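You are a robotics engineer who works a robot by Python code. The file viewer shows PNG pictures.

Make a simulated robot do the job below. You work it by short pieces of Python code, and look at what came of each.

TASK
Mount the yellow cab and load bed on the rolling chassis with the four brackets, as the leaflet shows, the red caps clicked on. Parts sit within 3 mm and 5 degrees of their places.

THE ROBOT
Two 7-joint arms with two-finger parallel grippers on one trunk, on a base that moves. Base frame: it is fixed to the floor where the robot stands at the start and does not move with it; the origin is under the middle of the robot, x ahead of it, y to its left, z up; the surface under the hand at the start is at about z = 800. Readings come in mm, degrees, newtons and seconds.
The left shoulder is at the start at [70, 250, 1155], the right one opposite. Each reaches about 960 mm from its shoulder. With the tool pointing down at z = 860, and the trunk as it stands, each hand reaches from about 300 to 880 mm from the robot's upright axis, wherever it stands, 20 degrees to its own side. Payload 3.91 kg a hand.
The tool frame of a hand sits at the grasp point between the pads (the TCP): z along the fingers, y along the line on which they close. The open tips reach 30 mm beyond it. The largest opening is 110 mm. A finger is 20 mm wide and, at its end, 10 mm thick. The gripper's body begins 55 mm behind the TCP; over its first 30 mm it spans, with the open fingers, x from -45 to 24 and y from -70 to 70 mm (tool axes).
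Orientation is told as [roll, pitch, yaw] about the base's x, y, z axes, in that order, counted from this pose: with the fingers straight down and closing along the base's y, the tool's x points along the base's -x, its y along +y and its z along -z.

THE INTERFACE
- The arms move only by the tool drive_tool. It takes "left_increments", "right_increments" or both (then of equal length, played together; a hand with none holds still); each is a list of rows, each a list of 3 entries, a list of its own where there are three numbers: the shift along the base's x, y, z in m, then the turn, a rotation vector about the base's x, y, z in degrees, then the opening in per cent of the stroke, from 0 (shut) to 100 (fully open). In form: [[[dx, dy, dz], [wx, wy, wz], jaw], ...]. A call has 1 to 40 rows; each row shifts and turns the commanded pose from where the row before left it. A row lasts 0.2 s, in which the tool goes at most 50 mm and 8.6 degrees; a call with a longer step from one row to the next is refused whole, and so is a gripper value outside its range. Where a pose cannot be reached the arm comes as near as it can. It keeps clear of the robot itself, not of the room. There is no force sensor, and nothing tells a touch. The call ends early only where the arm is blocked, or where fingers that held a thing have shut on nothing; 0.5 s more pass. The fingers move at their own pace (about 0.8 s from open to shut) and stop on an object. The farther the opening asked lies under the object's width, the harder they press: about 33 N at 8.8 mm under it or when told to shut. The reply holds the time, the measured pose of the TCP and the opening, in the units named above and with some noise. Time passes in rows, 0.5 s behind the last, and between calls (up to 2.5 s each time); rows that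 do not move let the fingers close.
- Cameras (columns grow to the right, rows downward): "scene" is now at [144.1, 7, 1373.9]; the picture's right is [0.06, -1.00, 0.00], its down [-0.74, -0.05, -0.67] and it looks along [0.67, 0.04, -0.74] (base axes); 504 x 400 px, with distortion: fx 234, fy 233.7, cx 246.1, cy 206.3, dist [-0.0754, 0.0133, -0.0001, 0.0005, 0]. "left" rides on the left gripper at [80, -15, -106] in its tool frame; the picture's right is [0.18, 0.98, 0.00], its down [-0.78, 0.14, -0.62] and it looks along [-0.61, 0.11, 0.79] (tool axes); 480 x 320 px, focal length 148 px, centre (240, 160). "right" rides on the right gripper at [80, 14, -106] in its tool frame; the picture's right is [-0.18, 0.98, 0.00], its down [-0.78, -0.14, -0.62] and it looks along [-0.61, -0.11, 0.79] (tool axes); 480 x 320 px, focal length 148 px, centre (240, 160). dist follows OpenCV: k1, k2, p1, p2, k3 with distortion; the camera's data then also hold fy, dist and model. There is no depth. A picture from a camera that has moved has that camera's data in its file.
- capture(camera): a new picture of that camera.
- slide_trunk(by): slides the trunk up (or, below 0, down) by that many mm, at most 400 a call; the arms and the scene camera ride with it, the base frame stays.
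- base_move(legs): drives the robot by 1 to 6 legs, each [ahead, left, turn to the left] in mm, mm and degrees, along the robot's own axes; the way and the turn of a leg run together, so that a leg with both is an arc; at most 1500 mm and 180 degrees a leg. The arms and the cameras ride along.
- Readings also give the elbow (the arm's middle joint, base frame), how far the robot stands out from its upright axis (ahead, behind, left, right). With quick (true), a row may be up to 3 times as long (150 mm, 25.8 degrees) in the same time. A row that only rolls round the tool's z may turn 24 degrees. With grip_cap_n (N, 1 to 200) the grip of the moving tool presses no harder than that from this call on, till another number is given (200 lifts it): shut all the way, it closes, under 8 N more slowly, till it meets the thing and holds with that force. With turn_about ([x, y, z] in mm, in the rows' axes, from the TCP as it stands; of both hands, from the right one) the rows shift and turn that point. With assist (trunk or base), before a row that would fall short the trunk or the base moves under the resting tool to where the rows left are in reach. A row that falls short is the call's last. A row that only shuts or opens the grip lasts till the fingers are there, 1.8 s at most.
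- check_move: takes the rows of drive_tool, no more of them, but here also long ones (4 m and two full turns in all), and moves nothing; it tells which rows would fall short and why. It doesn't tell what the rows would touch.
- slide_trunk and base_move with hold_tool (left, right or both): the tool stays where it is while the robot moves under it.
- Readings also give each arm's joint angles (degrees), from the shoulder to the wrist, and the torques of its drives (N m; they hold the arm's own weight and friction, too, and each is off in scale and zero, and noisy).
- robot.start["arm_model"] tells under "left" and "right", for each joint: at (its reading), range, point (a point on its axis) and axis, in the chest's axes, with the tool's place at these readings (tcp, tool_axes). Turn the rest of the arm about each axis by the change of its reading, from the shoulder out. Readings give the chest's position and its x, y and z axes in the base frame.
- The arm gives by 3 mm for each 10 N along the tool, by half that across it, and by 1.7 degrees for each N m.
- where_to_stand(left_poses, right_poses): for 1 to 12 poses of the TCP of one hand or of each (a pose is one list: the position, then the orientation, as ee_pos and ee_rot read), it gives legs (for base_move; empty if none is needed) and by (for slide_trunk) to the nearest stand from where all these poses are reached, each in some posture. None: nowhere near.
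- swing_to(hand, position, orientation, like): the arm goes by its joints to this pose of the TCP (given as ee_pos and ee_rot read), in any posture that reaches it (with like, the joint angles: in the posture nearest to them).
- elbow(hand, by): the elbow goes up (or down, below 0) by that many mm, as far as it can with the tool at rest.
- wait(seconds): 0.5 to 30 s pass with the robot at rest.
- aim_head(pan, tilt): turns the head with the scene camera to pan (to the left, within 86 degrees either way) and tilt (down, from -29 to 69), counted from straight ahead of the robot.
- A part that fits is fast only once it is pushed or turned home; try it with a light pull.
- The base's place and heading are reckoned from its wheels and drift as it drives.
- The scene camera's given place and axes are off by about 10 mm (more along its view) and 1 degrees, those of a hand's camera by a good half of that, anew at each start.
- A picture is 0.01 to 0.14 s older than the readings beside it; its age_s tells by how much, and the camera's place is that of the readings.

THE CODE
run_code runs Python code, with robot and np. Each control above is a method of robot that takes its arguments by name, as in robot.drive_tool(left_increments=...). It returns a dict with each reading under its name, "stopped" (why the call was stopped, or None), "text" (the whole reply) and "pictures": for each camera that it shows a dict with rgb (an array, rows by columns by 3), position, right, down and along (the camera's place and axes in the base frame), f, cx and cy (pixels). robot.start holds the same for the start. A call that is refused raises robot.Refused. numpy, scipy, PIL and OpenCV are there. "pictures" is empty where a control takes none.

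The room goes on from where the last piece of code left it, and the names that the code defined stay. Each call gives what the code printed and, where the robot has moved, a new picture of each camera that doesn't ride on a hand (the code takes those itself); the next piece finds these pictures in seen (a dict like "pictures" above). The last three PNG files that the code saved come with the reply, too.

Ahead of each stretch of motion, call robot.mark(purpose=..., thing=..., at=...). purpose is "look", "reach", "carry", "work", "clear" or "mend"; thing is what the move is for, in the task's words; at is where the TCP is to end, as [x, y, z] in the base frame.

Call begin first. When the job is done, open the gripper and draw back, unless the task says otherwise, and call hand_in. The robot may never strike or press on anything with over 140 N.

Request:
begin()

```text
The code runs in /workdir/runs/start0.
t: 0.0
left_ee_pos: [469.0, 391.9, 1119.8]
left_ee_rot: [-0.1, 0.0, 0.0]
left_width: 110.3
left_joint angles: [83.9, 70.1, -57.2, 115.2, 100.2, -115.2, 46.8]
left_joint torques: [14.18, 1.47, 8.74, -1.77, 0.0, -0.04, 0.09]
left_elbow: [223.2, 621.7, 1151.4]
right_ee_pos: [485.9, -119.1, 1168.7]
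right_ee_rot: [0.0, 0.1, 0.1]
right_width: 109.9
right_joint angles: [99.7, 33.5, -69.3, 109.4, -72.8, 111.4, -99.3]
right_joint torques: [21.34, -1.72, 10.18, -1.47, -0.14, -0.12, -0.14]
right_elbow: [411.2, -454.7, 1220.0]
trunk travel left (down, up): [-590.0, 350.0]
robot x, y, heading: [0.3, 2.4, 0.1]
stands out: [532.0, 290.0, 702.0, 532.0]
chest position: [3.1, 1.5, 1154.8]
chest axes: [[1.0, 0.0, -0.0035], [0.0, 1.0, -0.0009], [0.0035, 0.0009, 1.0]]
head pan, tilt: [3.6, 47.5]
at 0 s; pictures: scene
```

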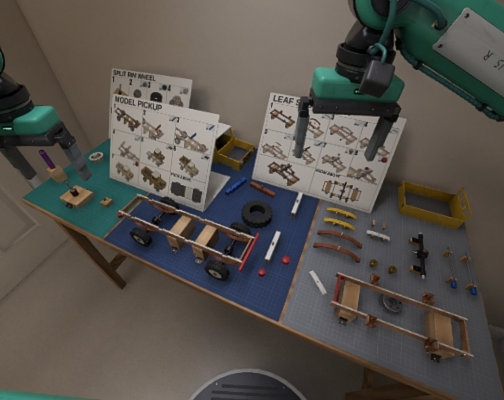

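```python
import numpy as np, cv2
from PIL import Image
print(robot.start.keys())
print(robot.start['text'])
print(robot.start['arm_model'])
def save(img,name,scale=3,crop=None):
    a=img['rgb'] if isinstance(img,dict) else img
    a=np.asarray(a).astype(np.uint8)
    if crop is not None:
        x0,y0,x1,y1=crop
        a=a[y0:y1,x0:x1]
    a=cv2.resize(a,None,fx=scale,fy=scale,interpolation=cv2.INTER_CUBIC)
    Image.fromarray(a).save(name)
P={}
for c in ['scene','left','right']:
    r=robot.capture(camera=c)
    P[c]=r['pictures'][c]
    print({k:v for k,v in P[c].items() if k!='rgb'})
    save(P[c],c+'0.png')
```

```text
dict_keys(['stopped', 'text', 't', 'left_ee_pos', 'left_ee_rot', 'left_width', 'left_joint angles', 'left_joint torques', 'left_elbow', 'right_ee_pos', 'right_ee_rot', 'right_width', 'right_joint angles', 'right_joint torques', 'right_elbow', 'trunk travel left (down, up)', 'robot x, y, heading', 'stands out', 'chest position', 'chest axes', 'head pan, tilt', 'pictures', 'arm_model'])
t: 0.0
left_ee_pos: [469.0, 391.9, 1119.8]
left_ee_rot: [-0.1, 0.0, 0.0]
left_width: 110.3
left_joint angles: [83.9, 70.1, -57.2, 115.2, 100.2, -115.2, 46.8]
left_joint torques: [14.18, 1.47, 8.74, -1.77, 0.0, -0.04, 0.09]
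left_elbow: [223.2, 621.7, 1151.4]
right_ee_pos: [485.9, -119.1, 1168.7]
right_ee_rot: [0.0, 0.1, 0.1]
right_width: 109.9
right_joint angles: [99.7, 33.5, -69.3, 109.4, -72.8, 111.4, -99.3]
right_joint torques: [21.34, -1.72, 10.18, -1.47, -0.14, -0.12, -0.14]
right_elbow: [411.2, -454.7, 1220.0]
trunk travel left (down, up): [-590.0, 350.0]
robot x, y, heading: [0.3, 2.4, 0.1]
stands out: [532.0, 290.0, 702.0, 532.0]
chest position: [3.1, 1.5, 1154.8]
chest axes: [[1.0, 0.0, -0.0035], [0.0, 1.0, -0.0009], [0.0035, 0.0009, 1.0]]
head pan, tilt: [3.6, 47.5]
{'left': {'at': [83.91, 70.12, -57.2, 115.23, 100.17, -115.17, 46.79], 'range': [[-66.0, 170.0], [-23.0, 147.0], [-147.0, 147.0], [2.0, 144.0], [-164.0, 164.0], [-115.0, 115.0], [-172.0, 172.0]], 'point': [[66.0, 173.3, 0.7], [66.0, 248.9, 0.8], [106.5, 361.8, -3.3], [218.1, 619.4, -3.6], [304.5, 555.8, 50.4], [459.8, 389.8, 158.2], [460.1, 389.9, 103.2]], 'axis': [[0.0, -1.0, -0.0009], [0.1026, -0.0009, 0.9947], [-0.3383, -0.9404, 0.034], [0.4206, -0.1834, -0.8885], [-0.6173, 0.6598, -0.4284], [-0.7286, -0.6849, -0.0049], [-0.0059, -0.0008, 1.0]], 'slides': [False, False, False, False, False, False, False], 'tcp': [460.9, 390.0, -31.8], 'tool_axes': [[-1.0, -0.0002, -0.0059], [-0.0003, 1.0, 0.0008], [0.0059, 0.0008, -1.0]]}, 'right': {'at': [99.67, 33.45, -69.25, 109.42, -72.85, 111.35, -99.29], 'range': [[-66.0, 170.0], [-23.0, 147.0], [-147.0, 147.0], [2.0, 144.0], [-164.0, 164.0], [-115.0, 115.0], [-172.0, 172.0]], 'point': [[66.0, -175.5, 0.4], [66.0, -251.1, 0.3], [164.6, -317.3, 17.4], [403.7, -456.0, 66.1], [439.8, -352.5, 115.0], [477.1, -121.3, 207.0], [477.4, -121.3, 152.0]], 'axis': [[0.0, -1.0, -0.0009], [0.1714, 0.0009, -0.9852], [0.822, -0.5514, 0.1425], [-0.3527, -0.2964, 0.8876], [0.1485, 0.9188, 0.3658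], [-0.9868, 0.1618, -0.0058], [0.006, 0.0009, -1.0]], 'slides': [False, False, False, False, False, False, False], 'tcp': [478.2, -121.1, 17.0], 'tool_axes': [[-1.0, 0.0003, -0.006], [0.0003, 1.0, 0.0009], [0.006, 0.0009, -1.0]]}}
{'position': array([ 144.1,    7. , 1373.9]), 'right': array([ 6.33e-02, -9.98e-01,  7.00e-04]), 'down': array([-0.7378, -0.0473, -0.6734]), 'along': array([ 0.6721,  0.0421, -0.7393]), 'f': 234.0, 'cx': 246.1, 'cy': 206.3, 'fy': 233.7, 'dist': array([-0.0754,  0.0133, -0.0001,  0.0005,  0.    ]), 'model': 'radial', 'age_s': 0.047}
{'position': array([ 389. ,  376.4, 1224.7]), 'right': array([-1.785e-01,  9.839e-01, -3.000e-04]), 'down': array([0.777 , 0.1412, 0.6134]), 'along': array([ 0.6036,  0.1092, -0.7898]), 'f': 148.0, 'cx': 240.0, 'cy': 160.0, 'age_s': 0.049}
{'position': array([ 406.7, -103.4, 1273.5]), 'right': array([ 1.787e-01,  9.839e-01, -8.000e-04]), 'down': array([ 0.7765, -0.1406,  0.6143]), 'along': array([ 0.6043, -0.1103, -0.789 ]), 'f': 148.0, 'cx': 240.0, 'cy': 160.0, 'age_s': 0.023}
at 0 s; pictures: scene0.png, left0.png, right0.png
```

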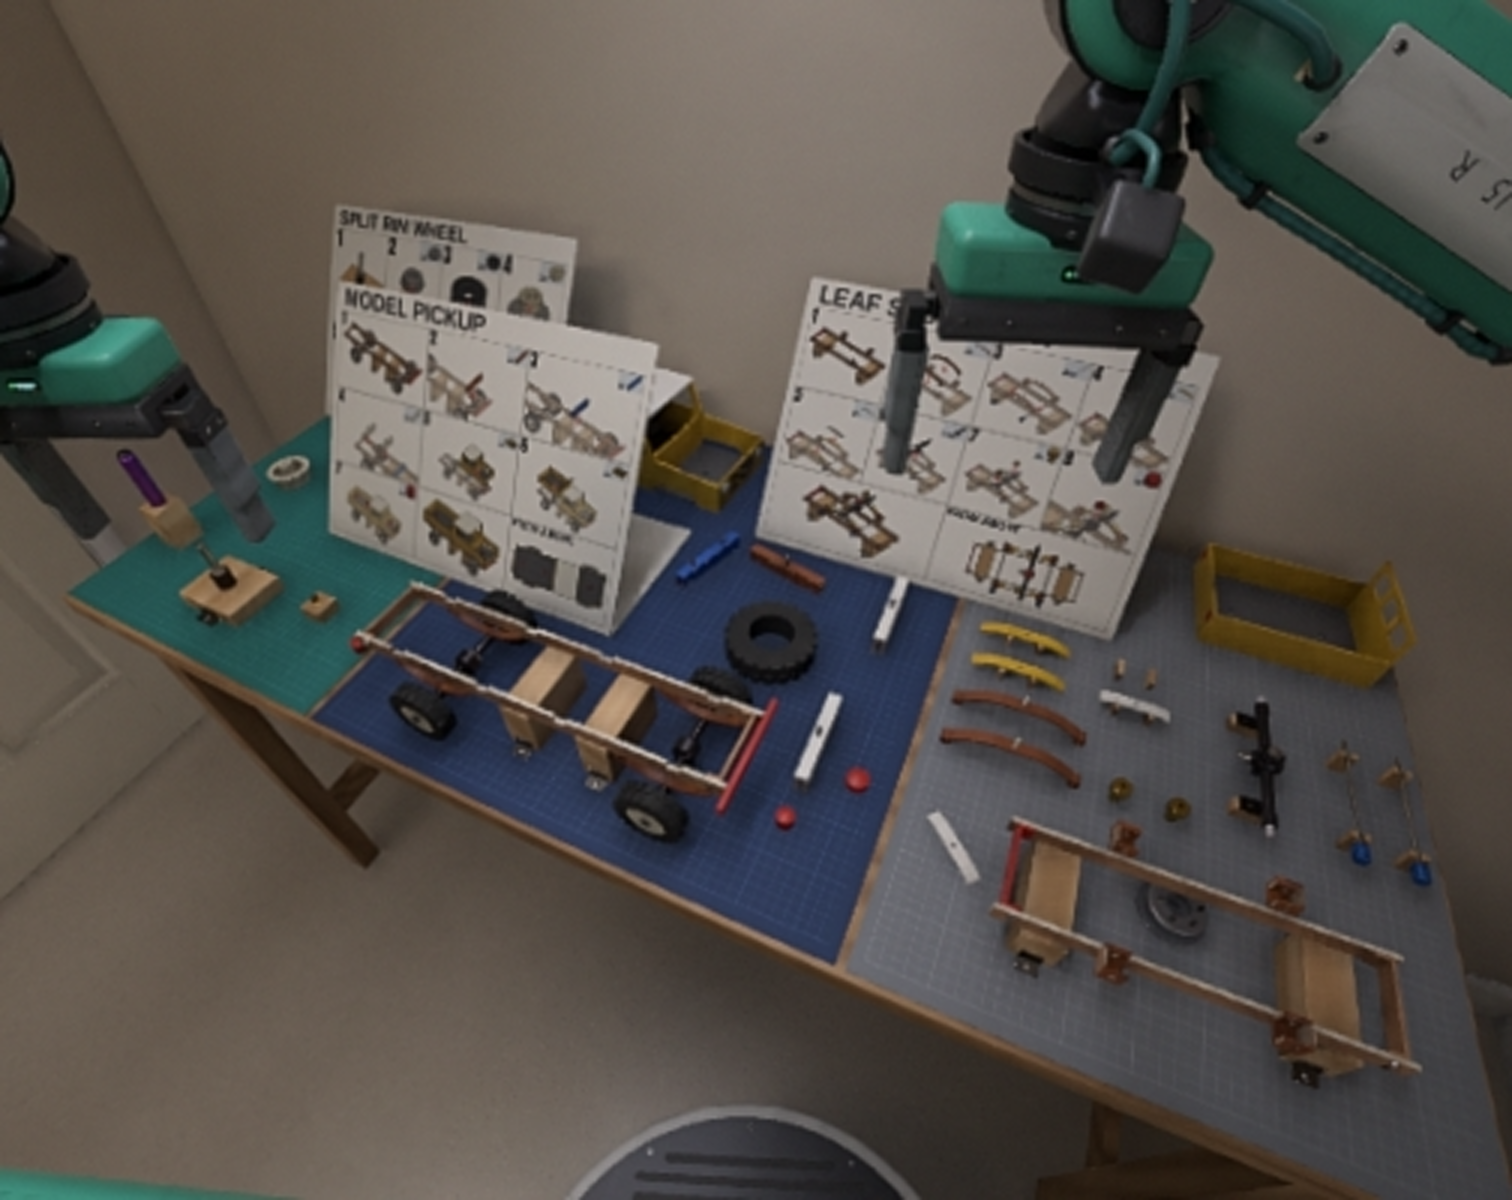

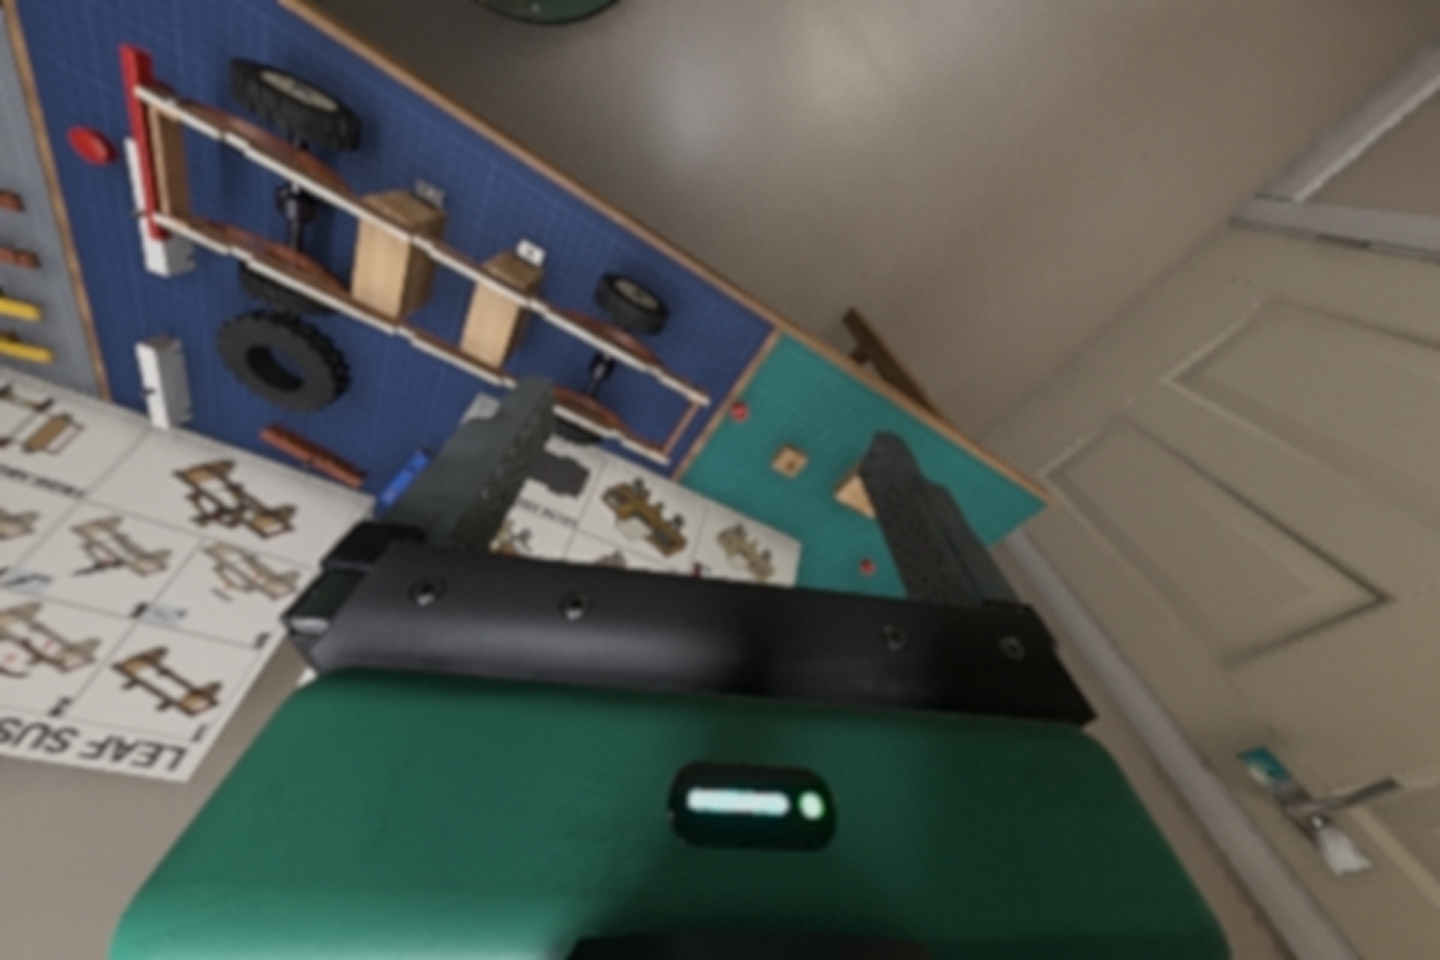

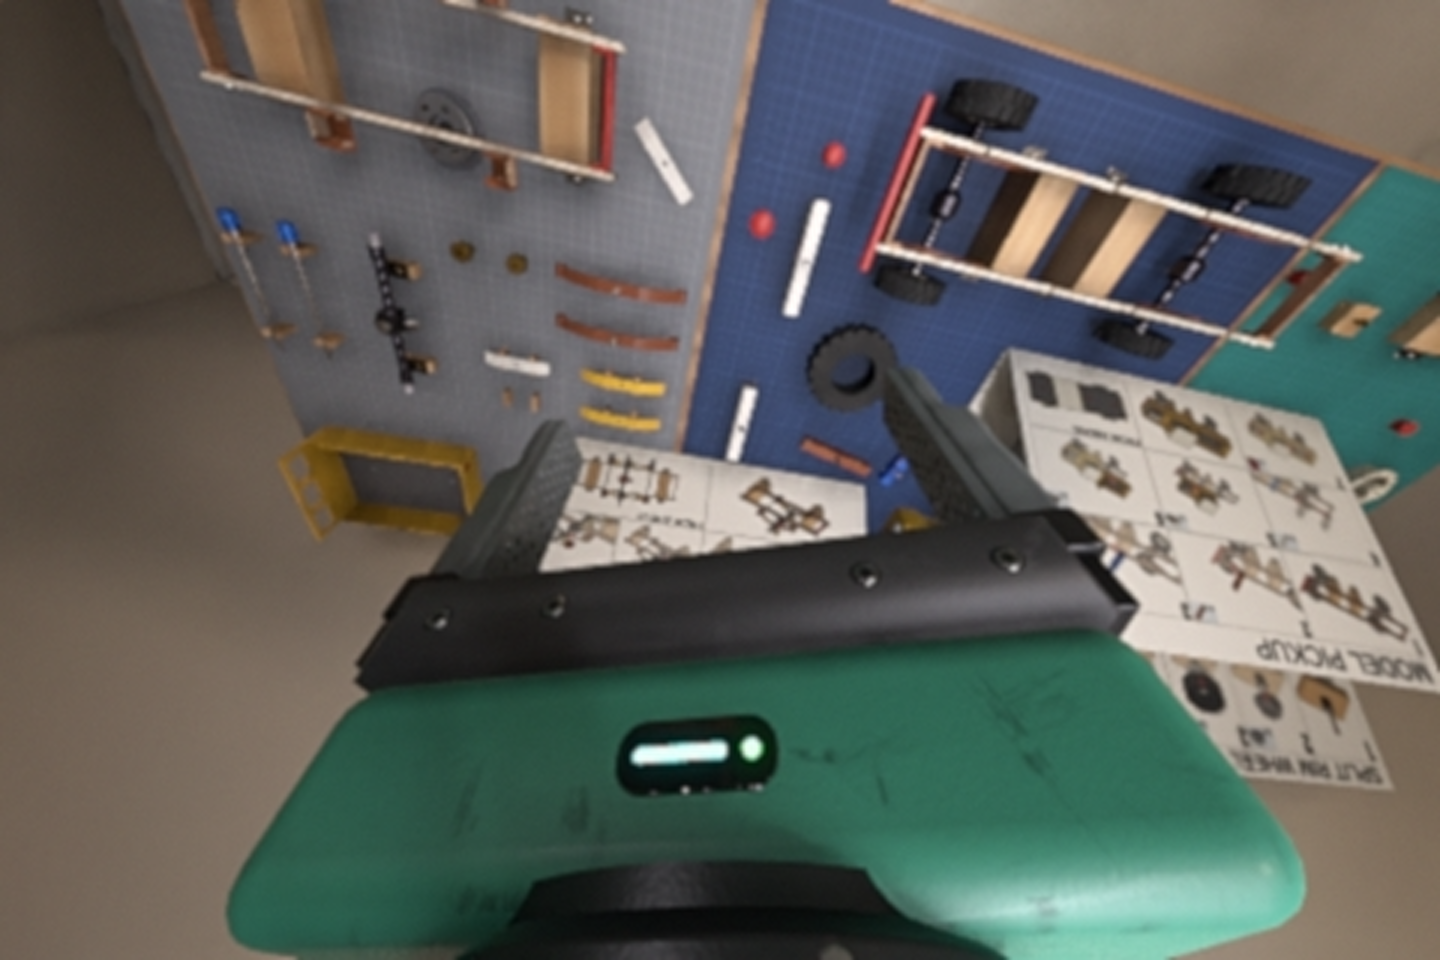

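```python
import time
def cap(c,n=1):
    acc=None
    for i in range(n):
        p=robot.capture(camera=c)['pictures'][c]
        a=np.asarray(p['rgb']).astype(np.float32)
        if acc is None:
            acc=a; q=dict(p); 
            for k in ['position','right','down','along']: q[k]=np.array(p[k],float)
        else:
            acc=acc+a
            for k in ['position','right','down','along']: q[k]=q[k]+np.array(p[k],float)
    for k in ['position','right','down','along']: q[k]=q[k]/n
    q['rgb']=np.clip(acc/n+0.5,0,255).astype(np.uint8)
    return q
def Kd(p):
    K=np.array([[p['f'],0,p['cx']],[0,p.get('fy',p['f']),p['cy']],[0,0,1.]])
    d=np.array(p.get('dist',np.zeros(5)),float)
    return K,d
def Rc(p):
    R=np.array([p['right'],p['down'],p['along']]).T
    u,s,vt=np.linalg.svd(R); return u@vt
def ray(p,uv):
    K,d=Kd(p)
    x=cv2.undistortPointsIter(np.array(uv,float).reshape(-1,1,2),K,d,None,None,(3,50,1e-9)).reshape(-1,2)
    v=np.c_[x,np.ones(len(x))]@Rc(p).T
    v/=np.linalg.norm(v,axis=1)[:,None]
    return v[0] if np.ndim(uv)==1 else v
def onz(p,uv,z):
    v=ray(p,uv); o=np.array(p['position'])
    t=(z-o[2])/v[...,2]
    return o+v*np.array(t)[...,None]
def proj(p,X):
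    K,d=Kd(p)
    X=np.array(X,float); one=X.ndim==1
    Y=(X.reshape(-1,3)-p['position'])@Rc(p)
    x=Y[:,0]/Y[:,2]; y=Y[:,1]/Y[:,2]
    r2=x*x+y*y
    k=1+d[0]*r2+d[1]*r2*r2+d[4]*r2**3
    xd=x*k+2*d[2]*x*y+d[3]*(r2+2*x*x); yd=y*k+d[2]*(r2+2*y*y)+2*d[3]*x*y
    uv=np.c_[K[0,0]*xd+K[0,2],K[1,1]*yd+K[1,2]]
    uv[Y[:,2]<=1]=-1e4
    return uv[0] if one else uv
def tri(obs):
    A=np.zeros((3,3));b=np.zeros(3)
    for p,uv in obs:
        v=ray(p,uv); M=np.eye(3)-np.outer(v,v); A+=M; b+=M@p['position']
    X=np.linalg.solve(A,b)
    return X,[np.round(proj(p,X)-uv,1) for p,uv in obs]
np.set_printoptions(precision=2,suppress=True,linewidth=160)
t0=time.time()
S0=cap('scene',8); L0=cap('left',8); R0=cap('right',8)
print(time.time()-t0)
save(S0,'a.png',10,(100,85,230,220))
save(S0,'b.png',7,(105,110,320,300))
def u3(x,y,s=3): return ((x+.5)/s-.5,(y+.5)/s-.5)
for n,uv in dict(tabNL=(70,598),tabN2=(840,968),tabN3=(1350,1190),tabFL=(330,418),tabFR=(1400,640),leafL=(330,535),leafR=(612,633),leaf2L=(757,537),leaf2R=(1113,638),capA=(785,818),capB=(857,780),w1a=(803,785),w1b=(835,705),w2a=(880,650),w2b=(902,590),brA=(753,552),brB=(823,587),blA=(680,580),blB=(738,540),cab1=(722,510),cab2=(758,465),bed1=(1200,638),bed2=(1372,686),tyre=(770,650)).items():
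    print(n,onz(S0,u3(*uv),800))
```

```text
5.666512489318848
tabNL [649.58 856.39 800.  ]
tabN2 [307.49 -60.88 800.  ]
tabN3 [ 175.65 -400.93  800.  ]
tabFL [1051.96  706.42  800.  ]
tabFR [ 683.  -718.3  800. ]
leafL [779.23 572.36 800.  ]
leafR [637.64 176.95 800.  ]
leaf2L [806.26  26.59 800.  ]
leaf2R [ 665.16 -373.32  800.  ]
capA [431.7  -15.62 800.  ]
capB [473.64 -80.99 800.  ]
w1a [465.54 -31.35 800.  ]
w1b [557.13 -62.9  800.  ]
w2a [ 631.99 -112.94  800.  ]
w2b [ 724.54 -144.95  800.  ]
brA [778.28  30.16 800.  ]
brB [723.45 -53.66 800.  ]
blA [724.35 112.76 800.  ]
blB [799.12  49.75 800.  ]
cab1 [856.44  74.2  800.  ]
cab2 [958.68  32.23 800.  ]
bed1 [ 671.34 -474.5   800.  ]
bed2 [ 613.11 -645.44  800.  ]
tyre [624.6    4.33 800.  ]
at 0 s; pictures: a.png, b.png
```

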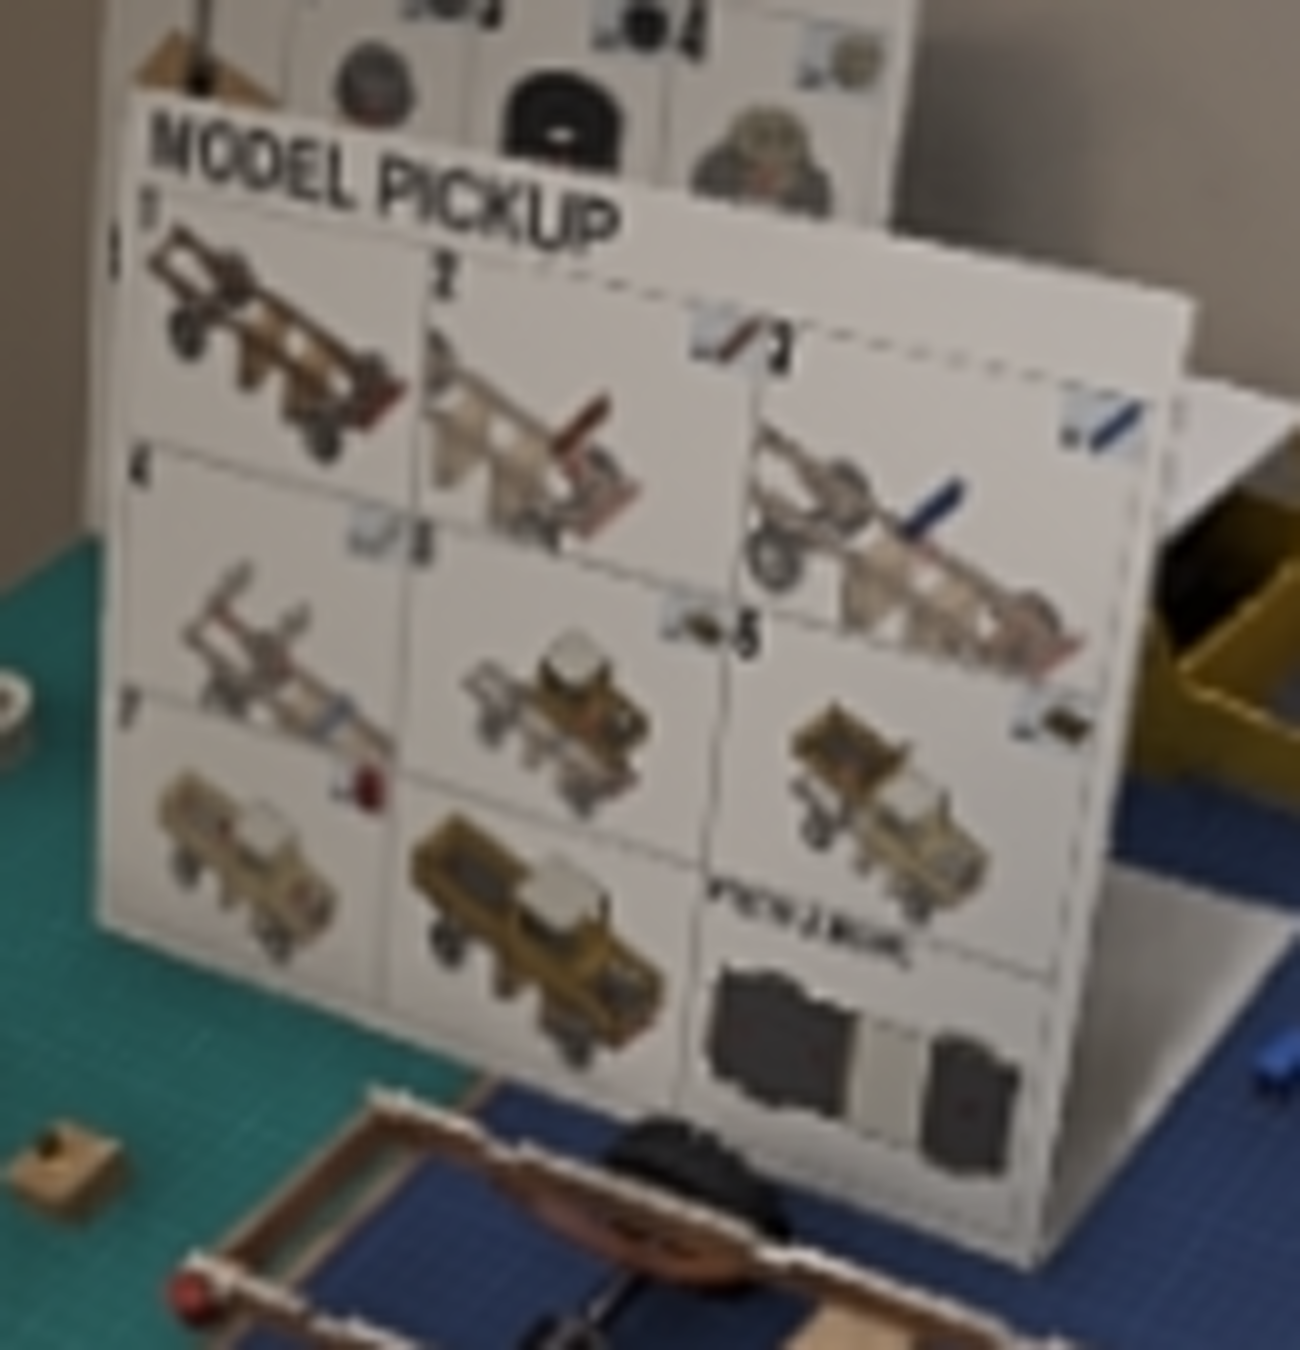

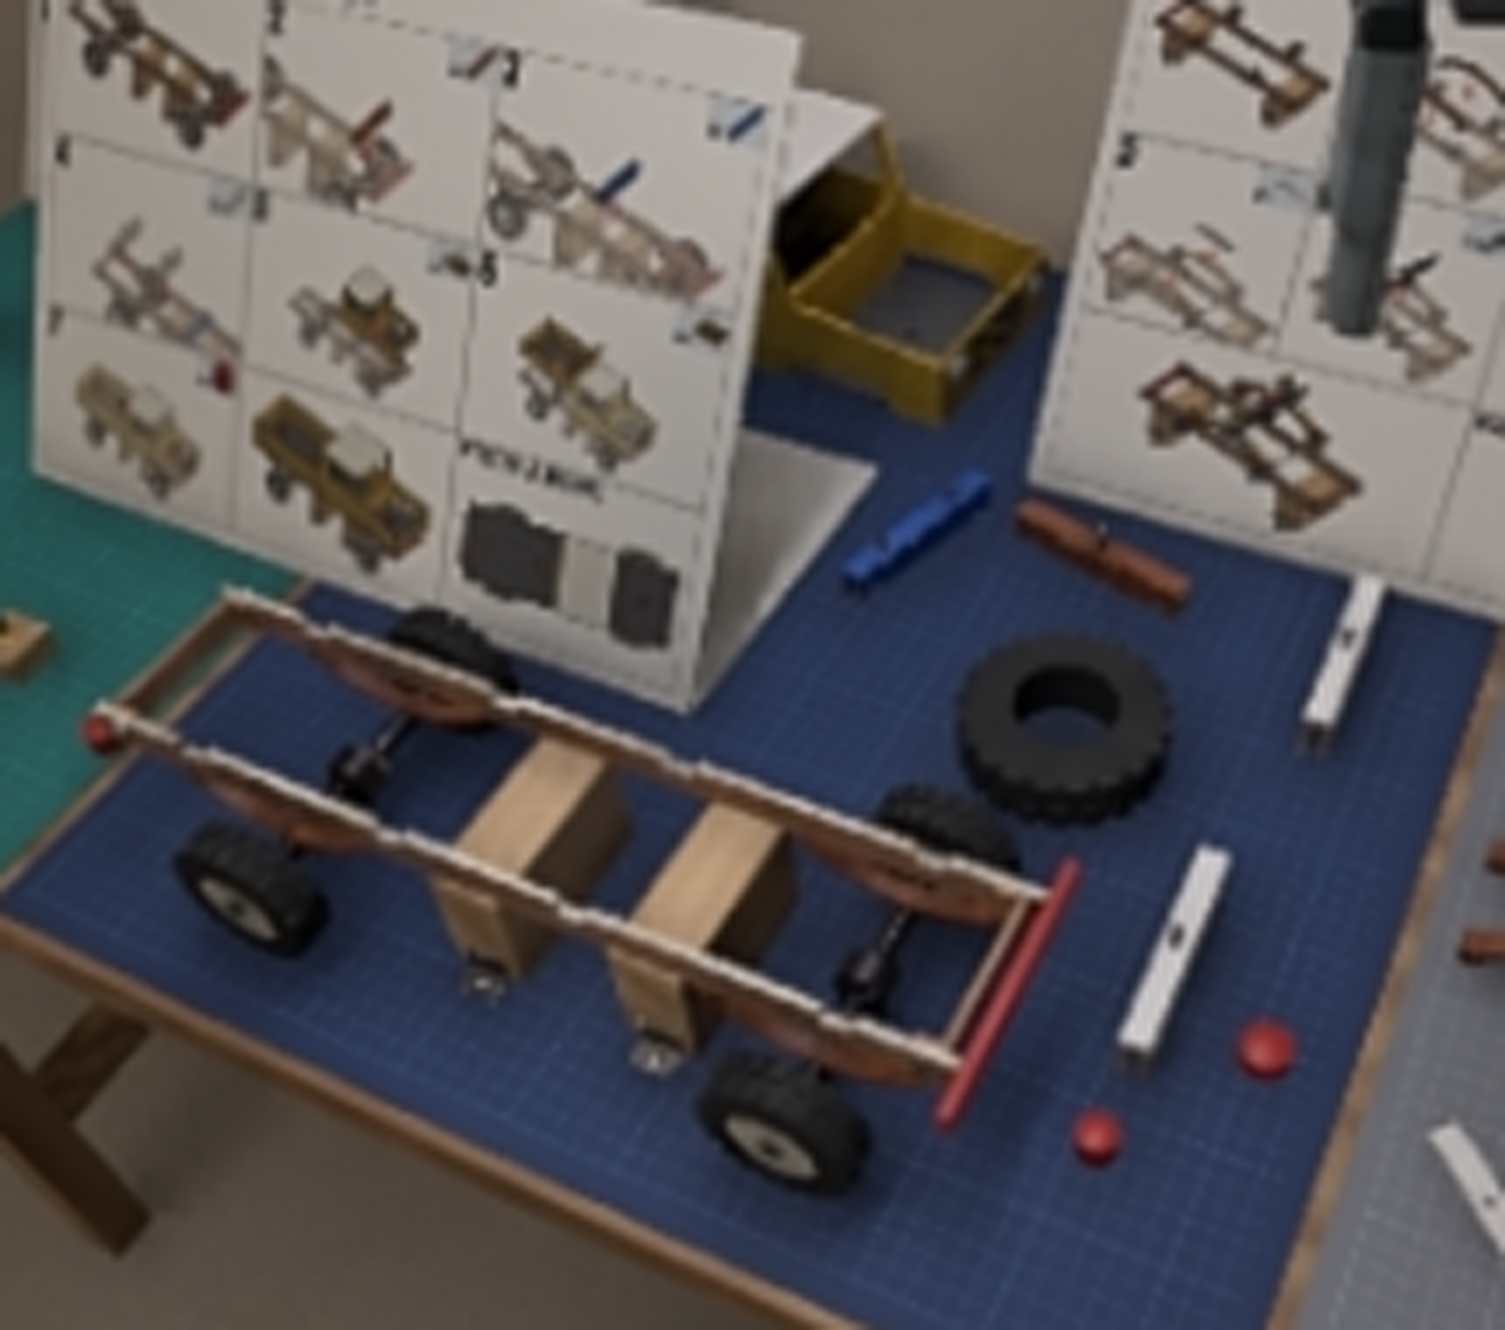

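```python
def gam(a,g=0.7):
    a=a['rgb'] if isinstance(a,dict) else a
    return (255*(a/255.)**g).astype(np.uint8)
save(gam(S0),'a.png',12,(205,115,315,225))
save(gam(L0),'b.png',6,(0,0,260,200))
save(gam(R0),'c.png',6,(220,10,480,200))
```

```text
at 0 s; pictures: a.png, b.png, c.png
```

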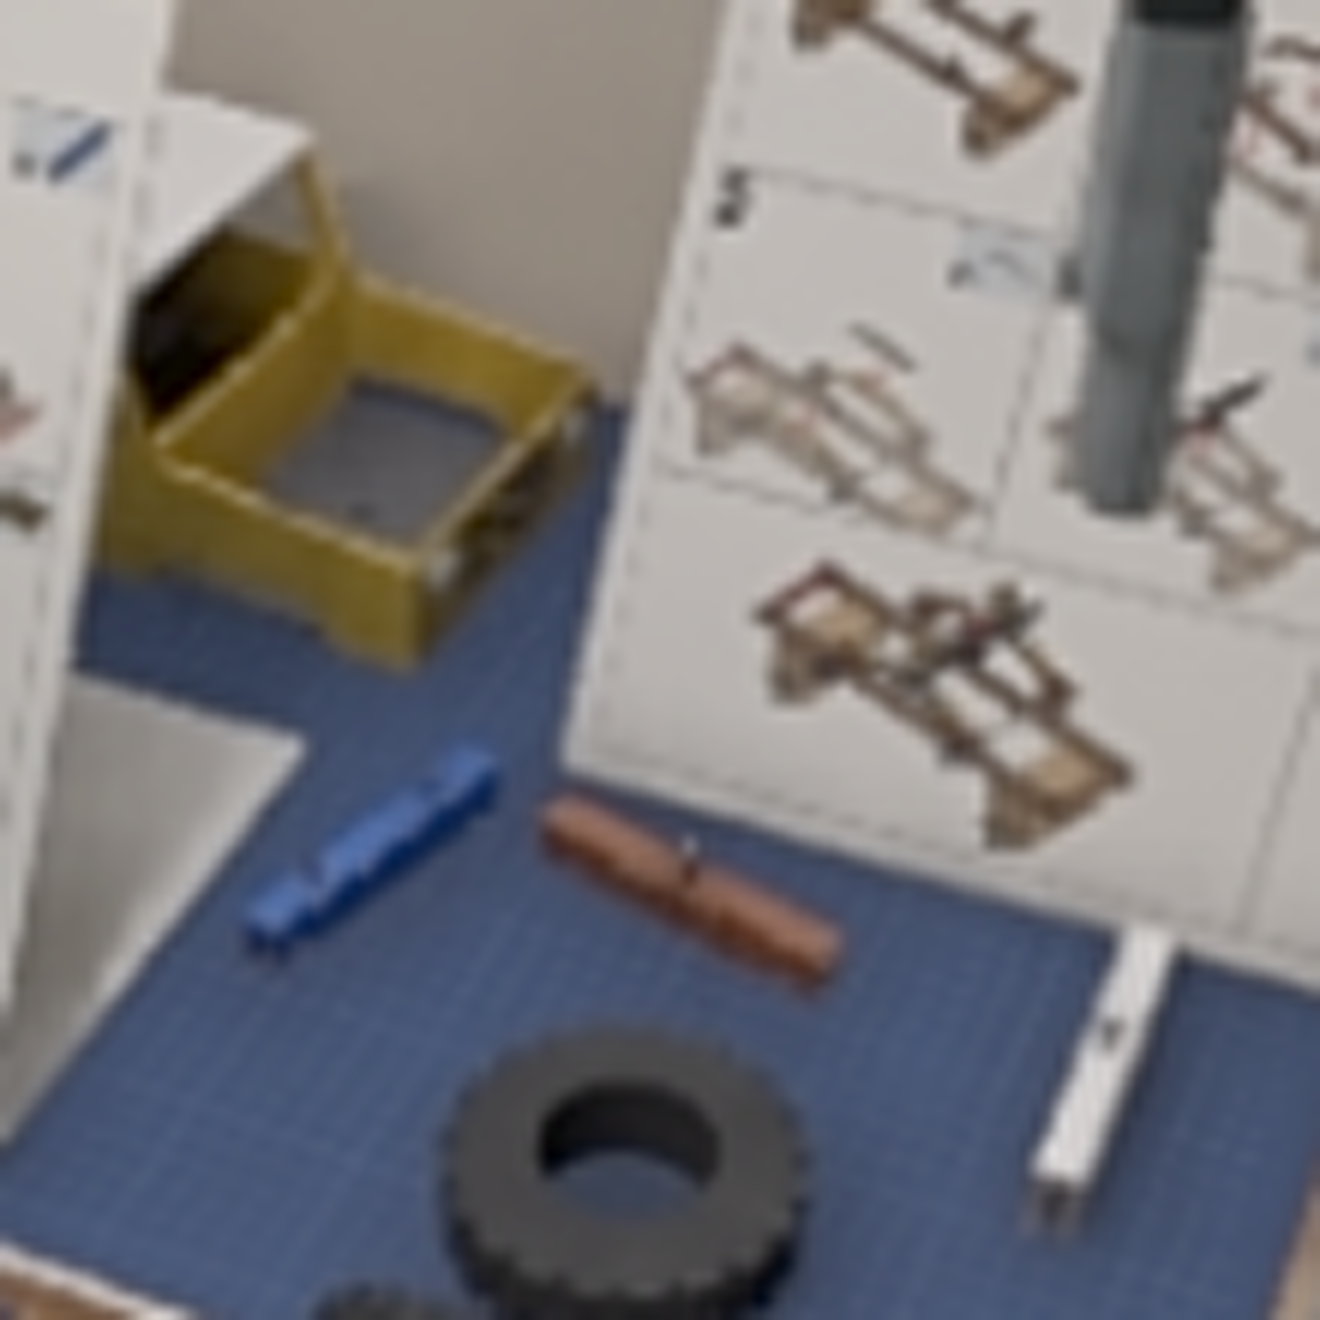

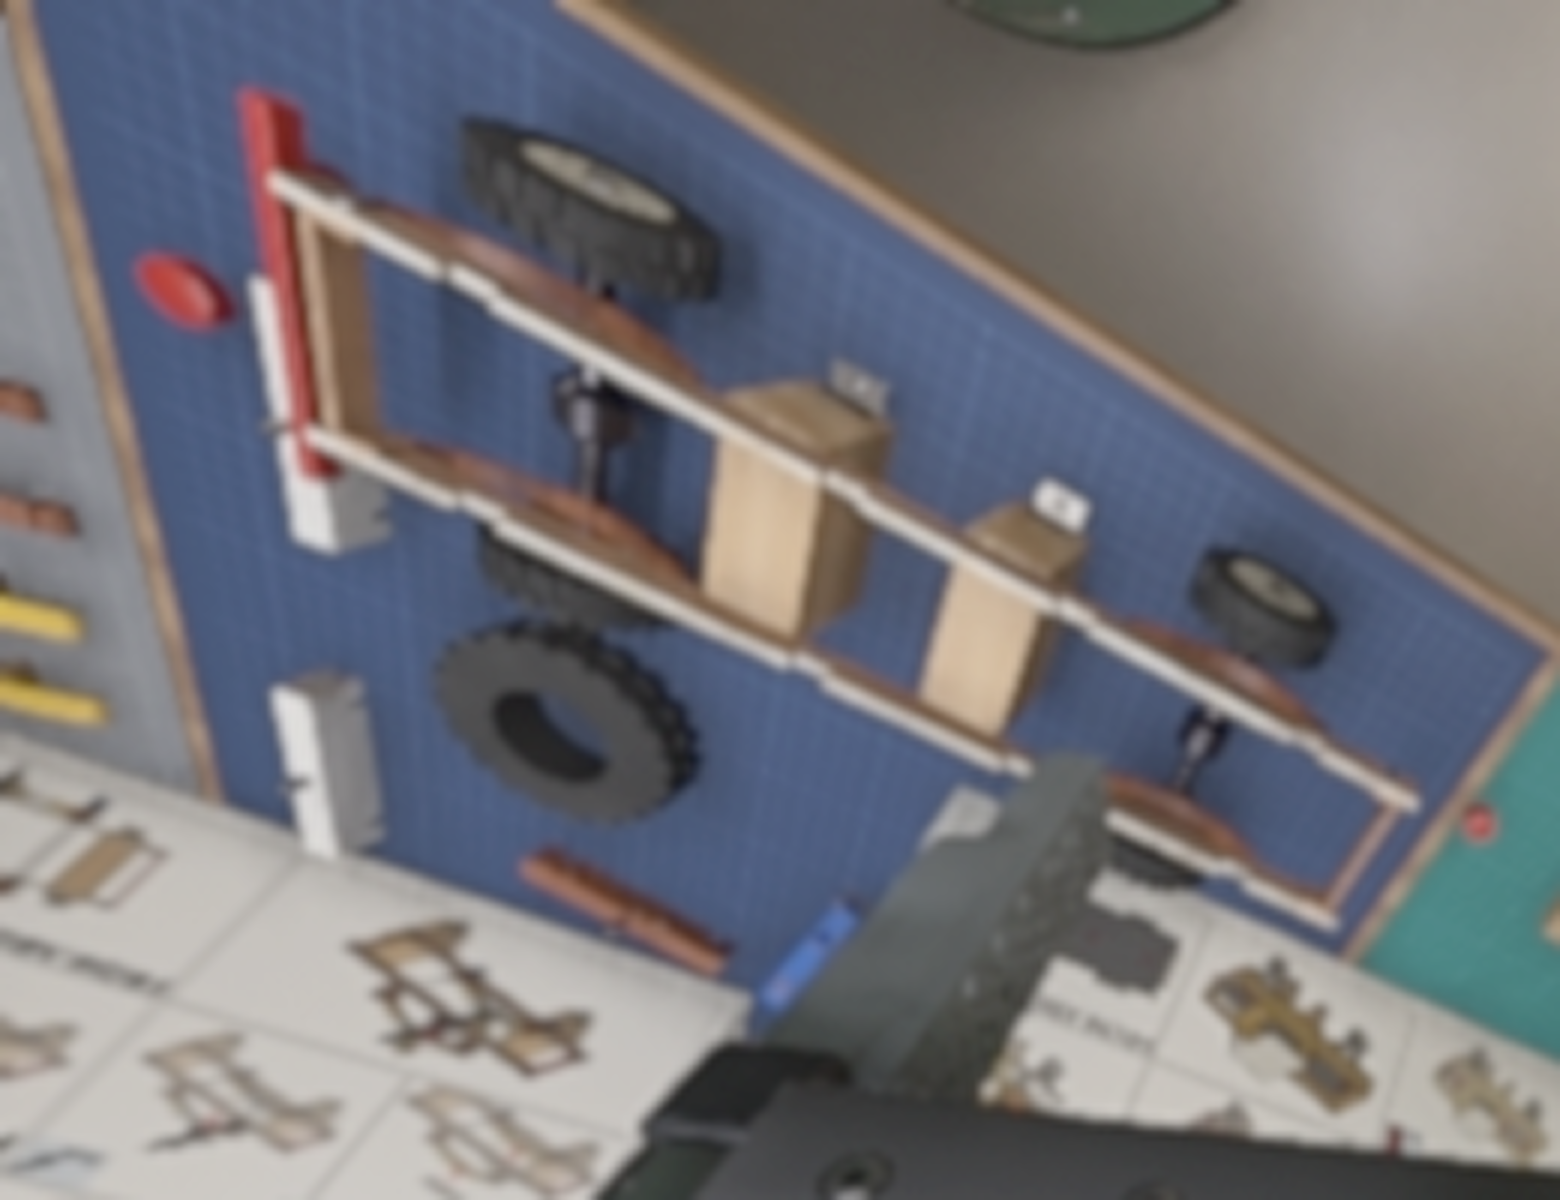

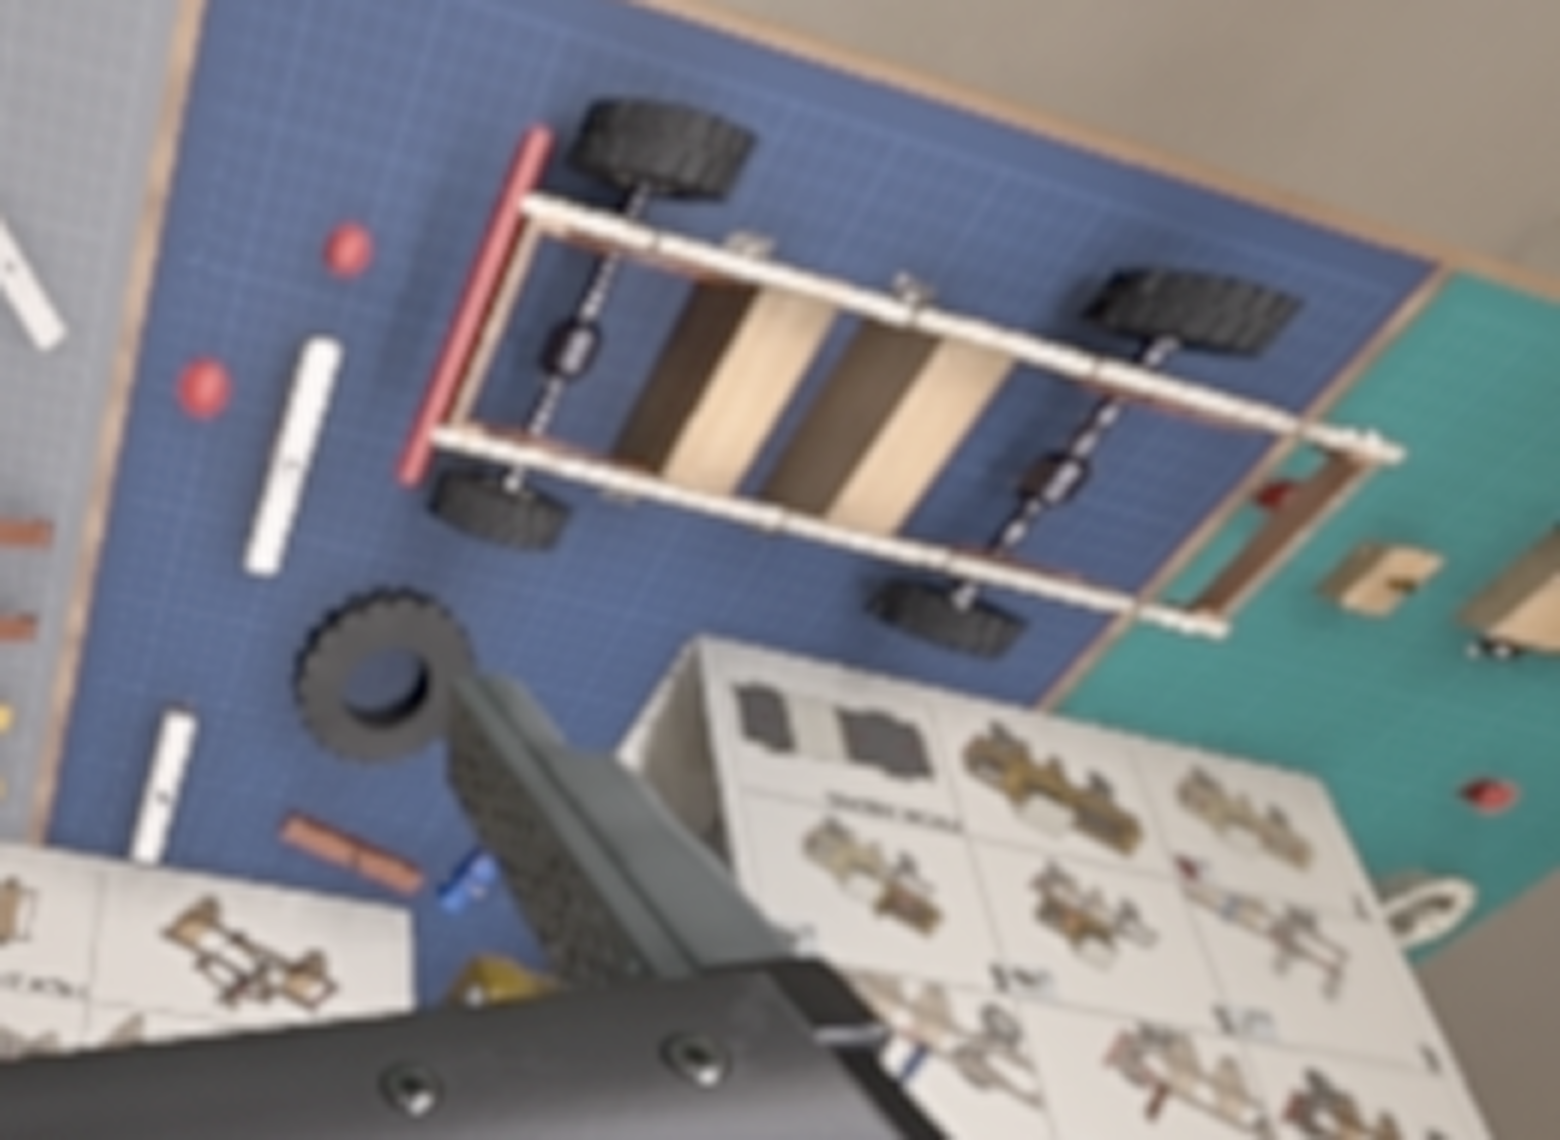

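```python
def cr(x,y,s,x0=0,y0=0): return np.array([(x+.5)/s-.5+x0,(y+.5)/s-.5+y0])
s_=lambda x,y:(S0,cr(x,y,7,105,110)); l_=lambda x,y:(L0,cr(x,y,6)); r_=lambda x,y:(R0,cr(x,y,6,220,10))
s3=lambda x,y:(S0,cr(x,y,3)); l3=lambda x,y:(L0,cr(x,y,3)); r3=lambda x,y:(R0,cr(x,y,3))
pts=dict(nf=[s_(957,1062),l_(272,178),r_(525,203)],ff=[s_(1045,897),l_(308,433),r_(435,433)],
nr=[s_(98,712),l_(1417,803),r_(1403,455)],fr=[s_(226,595),l_(1335,922),r_(1227,630)],
capB=[s_(1267,1047),l_(180,290),r_(203,387)],capA=[s_(1097,1136),r_(348,249)],
capC=[s_(100,733),l_(1479,822),r_(1278,495)],capD=[l3(867,566),r_(1490,795)],
leafBR=[s_(690,712),r_(698,637)],leafBL=[s_(35,470),r_(1322,775),l3(802,542)],
leafTL=[s3(339,283),r3(1460,692)],
l2TL=[s3(812,278),l3(186,782)],l2BL=[s_(1028,480),l_(755,995),r_(412,910)],
brpin=[s_(1103,528),l_(610,935),r_(355,857)],
w2pin=[s_(1349,632),l_(283,785),r_(163,797)],w1pin=[s_(1179,930),l_(265,430),r_(291,464)],
l3TL=[s3(335,205),r3(1393,790)],
bedtop=[s3(1391,563),r3(318,542)],bedtop2=[s3(1416,642),r3(280,458)])
for k,o in pts.items():
    X,e=tri(o); print(k,X,e)
```

```text
nf [426.76  35.09 874.35] [array([ 0.5, -2.4]), array([ 1.8, -1.2]), array([-0.6, -1.6])]
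ff [496.9    7.27 874.36] [array([ 0.6, -2.1]), array([ 1.4, -1.7]), array([-0.2, -0.8])]
nr [572.26 403.85 867.87] [array([ 3. , -2.9]), array([ 2.2, -0.6]), array([ 1.6, -3.4])]
fr [642.26 374.11 869.16] [array([ 2.6, -2.6]), array([ 1.8, -0.6]), array([ 1.4, -2.6])]
capB [474.15 -80.34 811.36] [array([ 0. , -1.7]), array([ 0.8, -1.6]), array([-0.5, -0.3])]
capA [435.28 -13.07 798.78] [array([-0.9, -0.6]), array([-1. , -0.4])]
capC [611.71 443.82 801.66] [array([ 4., -2.]), array([ 2.2, -0.5]), array([ 2.8, -2.6])]
capD [830.51 667.78 801.7 ] [array([0. , 0.9]), array([-0.5, -0.9])]
leafBR [654.16 185.29 778.51] [array([-0.2, -0.2]), array([-0.2, -0.2])]
leafBL [797.18 569.07 798.19] [array([ 3.1, -1.4]), array([ 1.8, -1.7]), array([ 1.6, -0.1])]
leafTL [ 974.84  551.59 1045.9 ] [array([-0.2, -1.3]), array([-1.3, -1.6])]
l2TL [ 934.85  -22.51 1070.5 ] [array([-0.1, -0.8]), array([ 0.5, -1.1])]
l2BL [807.22  24.79 804.58] [array([ 1.1, -0.6]), array([ 0.6, -0.6]), array([ 0.8, -0. ])]
brpin [742.26 -15.38 831.6 ] [array([ 1.4, -0.6]), array([ 0.7, -2.2]), array([1.4, 1.2])]
w2pin [ 670.24 -125.91  840.8 ] [array([ 0.8, -0.7]), array([ 0.6, -1.5]), array([0.7, 0.5])]
w1pin [508.33 -45.48 839.14] [array([ 0.6, -1.8]), array([ 0.8, -2.3]), array([-0. ,  0.1])]
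l3TL [1346.75  749.88 1027.05] [array([-0.1, -1.2]), array([-0.9, -1.5])]
bedtop [ 695.31 -641.38  903.63] [array([-0.1,  0.1]), array([-0.1,  0.1])]
bedtop2 [ 583.72 -599.96  901.04] [array([-1.4,  0.7]), array([-1.3,  0.7])]
at 0 s; pictures: none, as the robot has not moved
```

```python
def show(r,keys=('t','left_ee_pos','left_ee_rot','left_width','right_ee_pos','right_ee_rot','right_width','stopped')):
    print({k:r.get(k) for k in keys})
robot.mark(purpose='reach',thing='brown bracket (stand square to the rolling chassis)',at=[562,48,1169])
r=robot.base_move(legs=[[89,362,-21.5]])
print(r['text'])
S1=cap('scene',8); L1=cap('left',8); R1=cap('right',8); st1=r
save(gam(S1),'a.png');save(gam(L1),'b.png');save(gam(R1),'c.png')
```

```text
t: 2.8
left_ee_pos: [733.1, 546.3, 1117.2]
left_ee_rot: [-0.2, 0.1, -20.7]
left_width: 110.3
left_joint angles: [83.9, 70.1, -57.2, 115.1, 100.2, -115.2, 46.7]
left_joint torques: [14.07, 1.98, 9.01, -1.54, 0.07, -0.06, 0.11]
left_elbow: [583.6, 847.0, 1150.2]
right_ee_pos: [569.3, 61.0, 1168.0]
right_ee_rot: [-0.3, 0.1, -20.7]
right_width: 109.9
right_joint angles: [99.7, 33.4, -69.3, 109.3, -72.8, 111.4, -99.3]
right_joint torques: [21.93, -1.8, 10.26, -1.46, -0.08, -0.15, -0.12]
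right_elbow: [378.3, -223.9, 1221.2]
trunk travel left (down, up): [-590.0, 350.0]
robot x, y, heading: [155.6, 350.1, -20.8]
stands out: [532.0, 290.0, 703.0, 531.0]
chest position: [160.3, 345.5, 1154.7]
chest axes: [[0.9352, -0.354, -0.0037], [0.354, 0.9353, -0.0015], [0.004, 0.0001, 1.0]]
head pan, tilt: [3.6, 47.5]
at 3 s; pictures: scene, a.png, b.png, c.png
```

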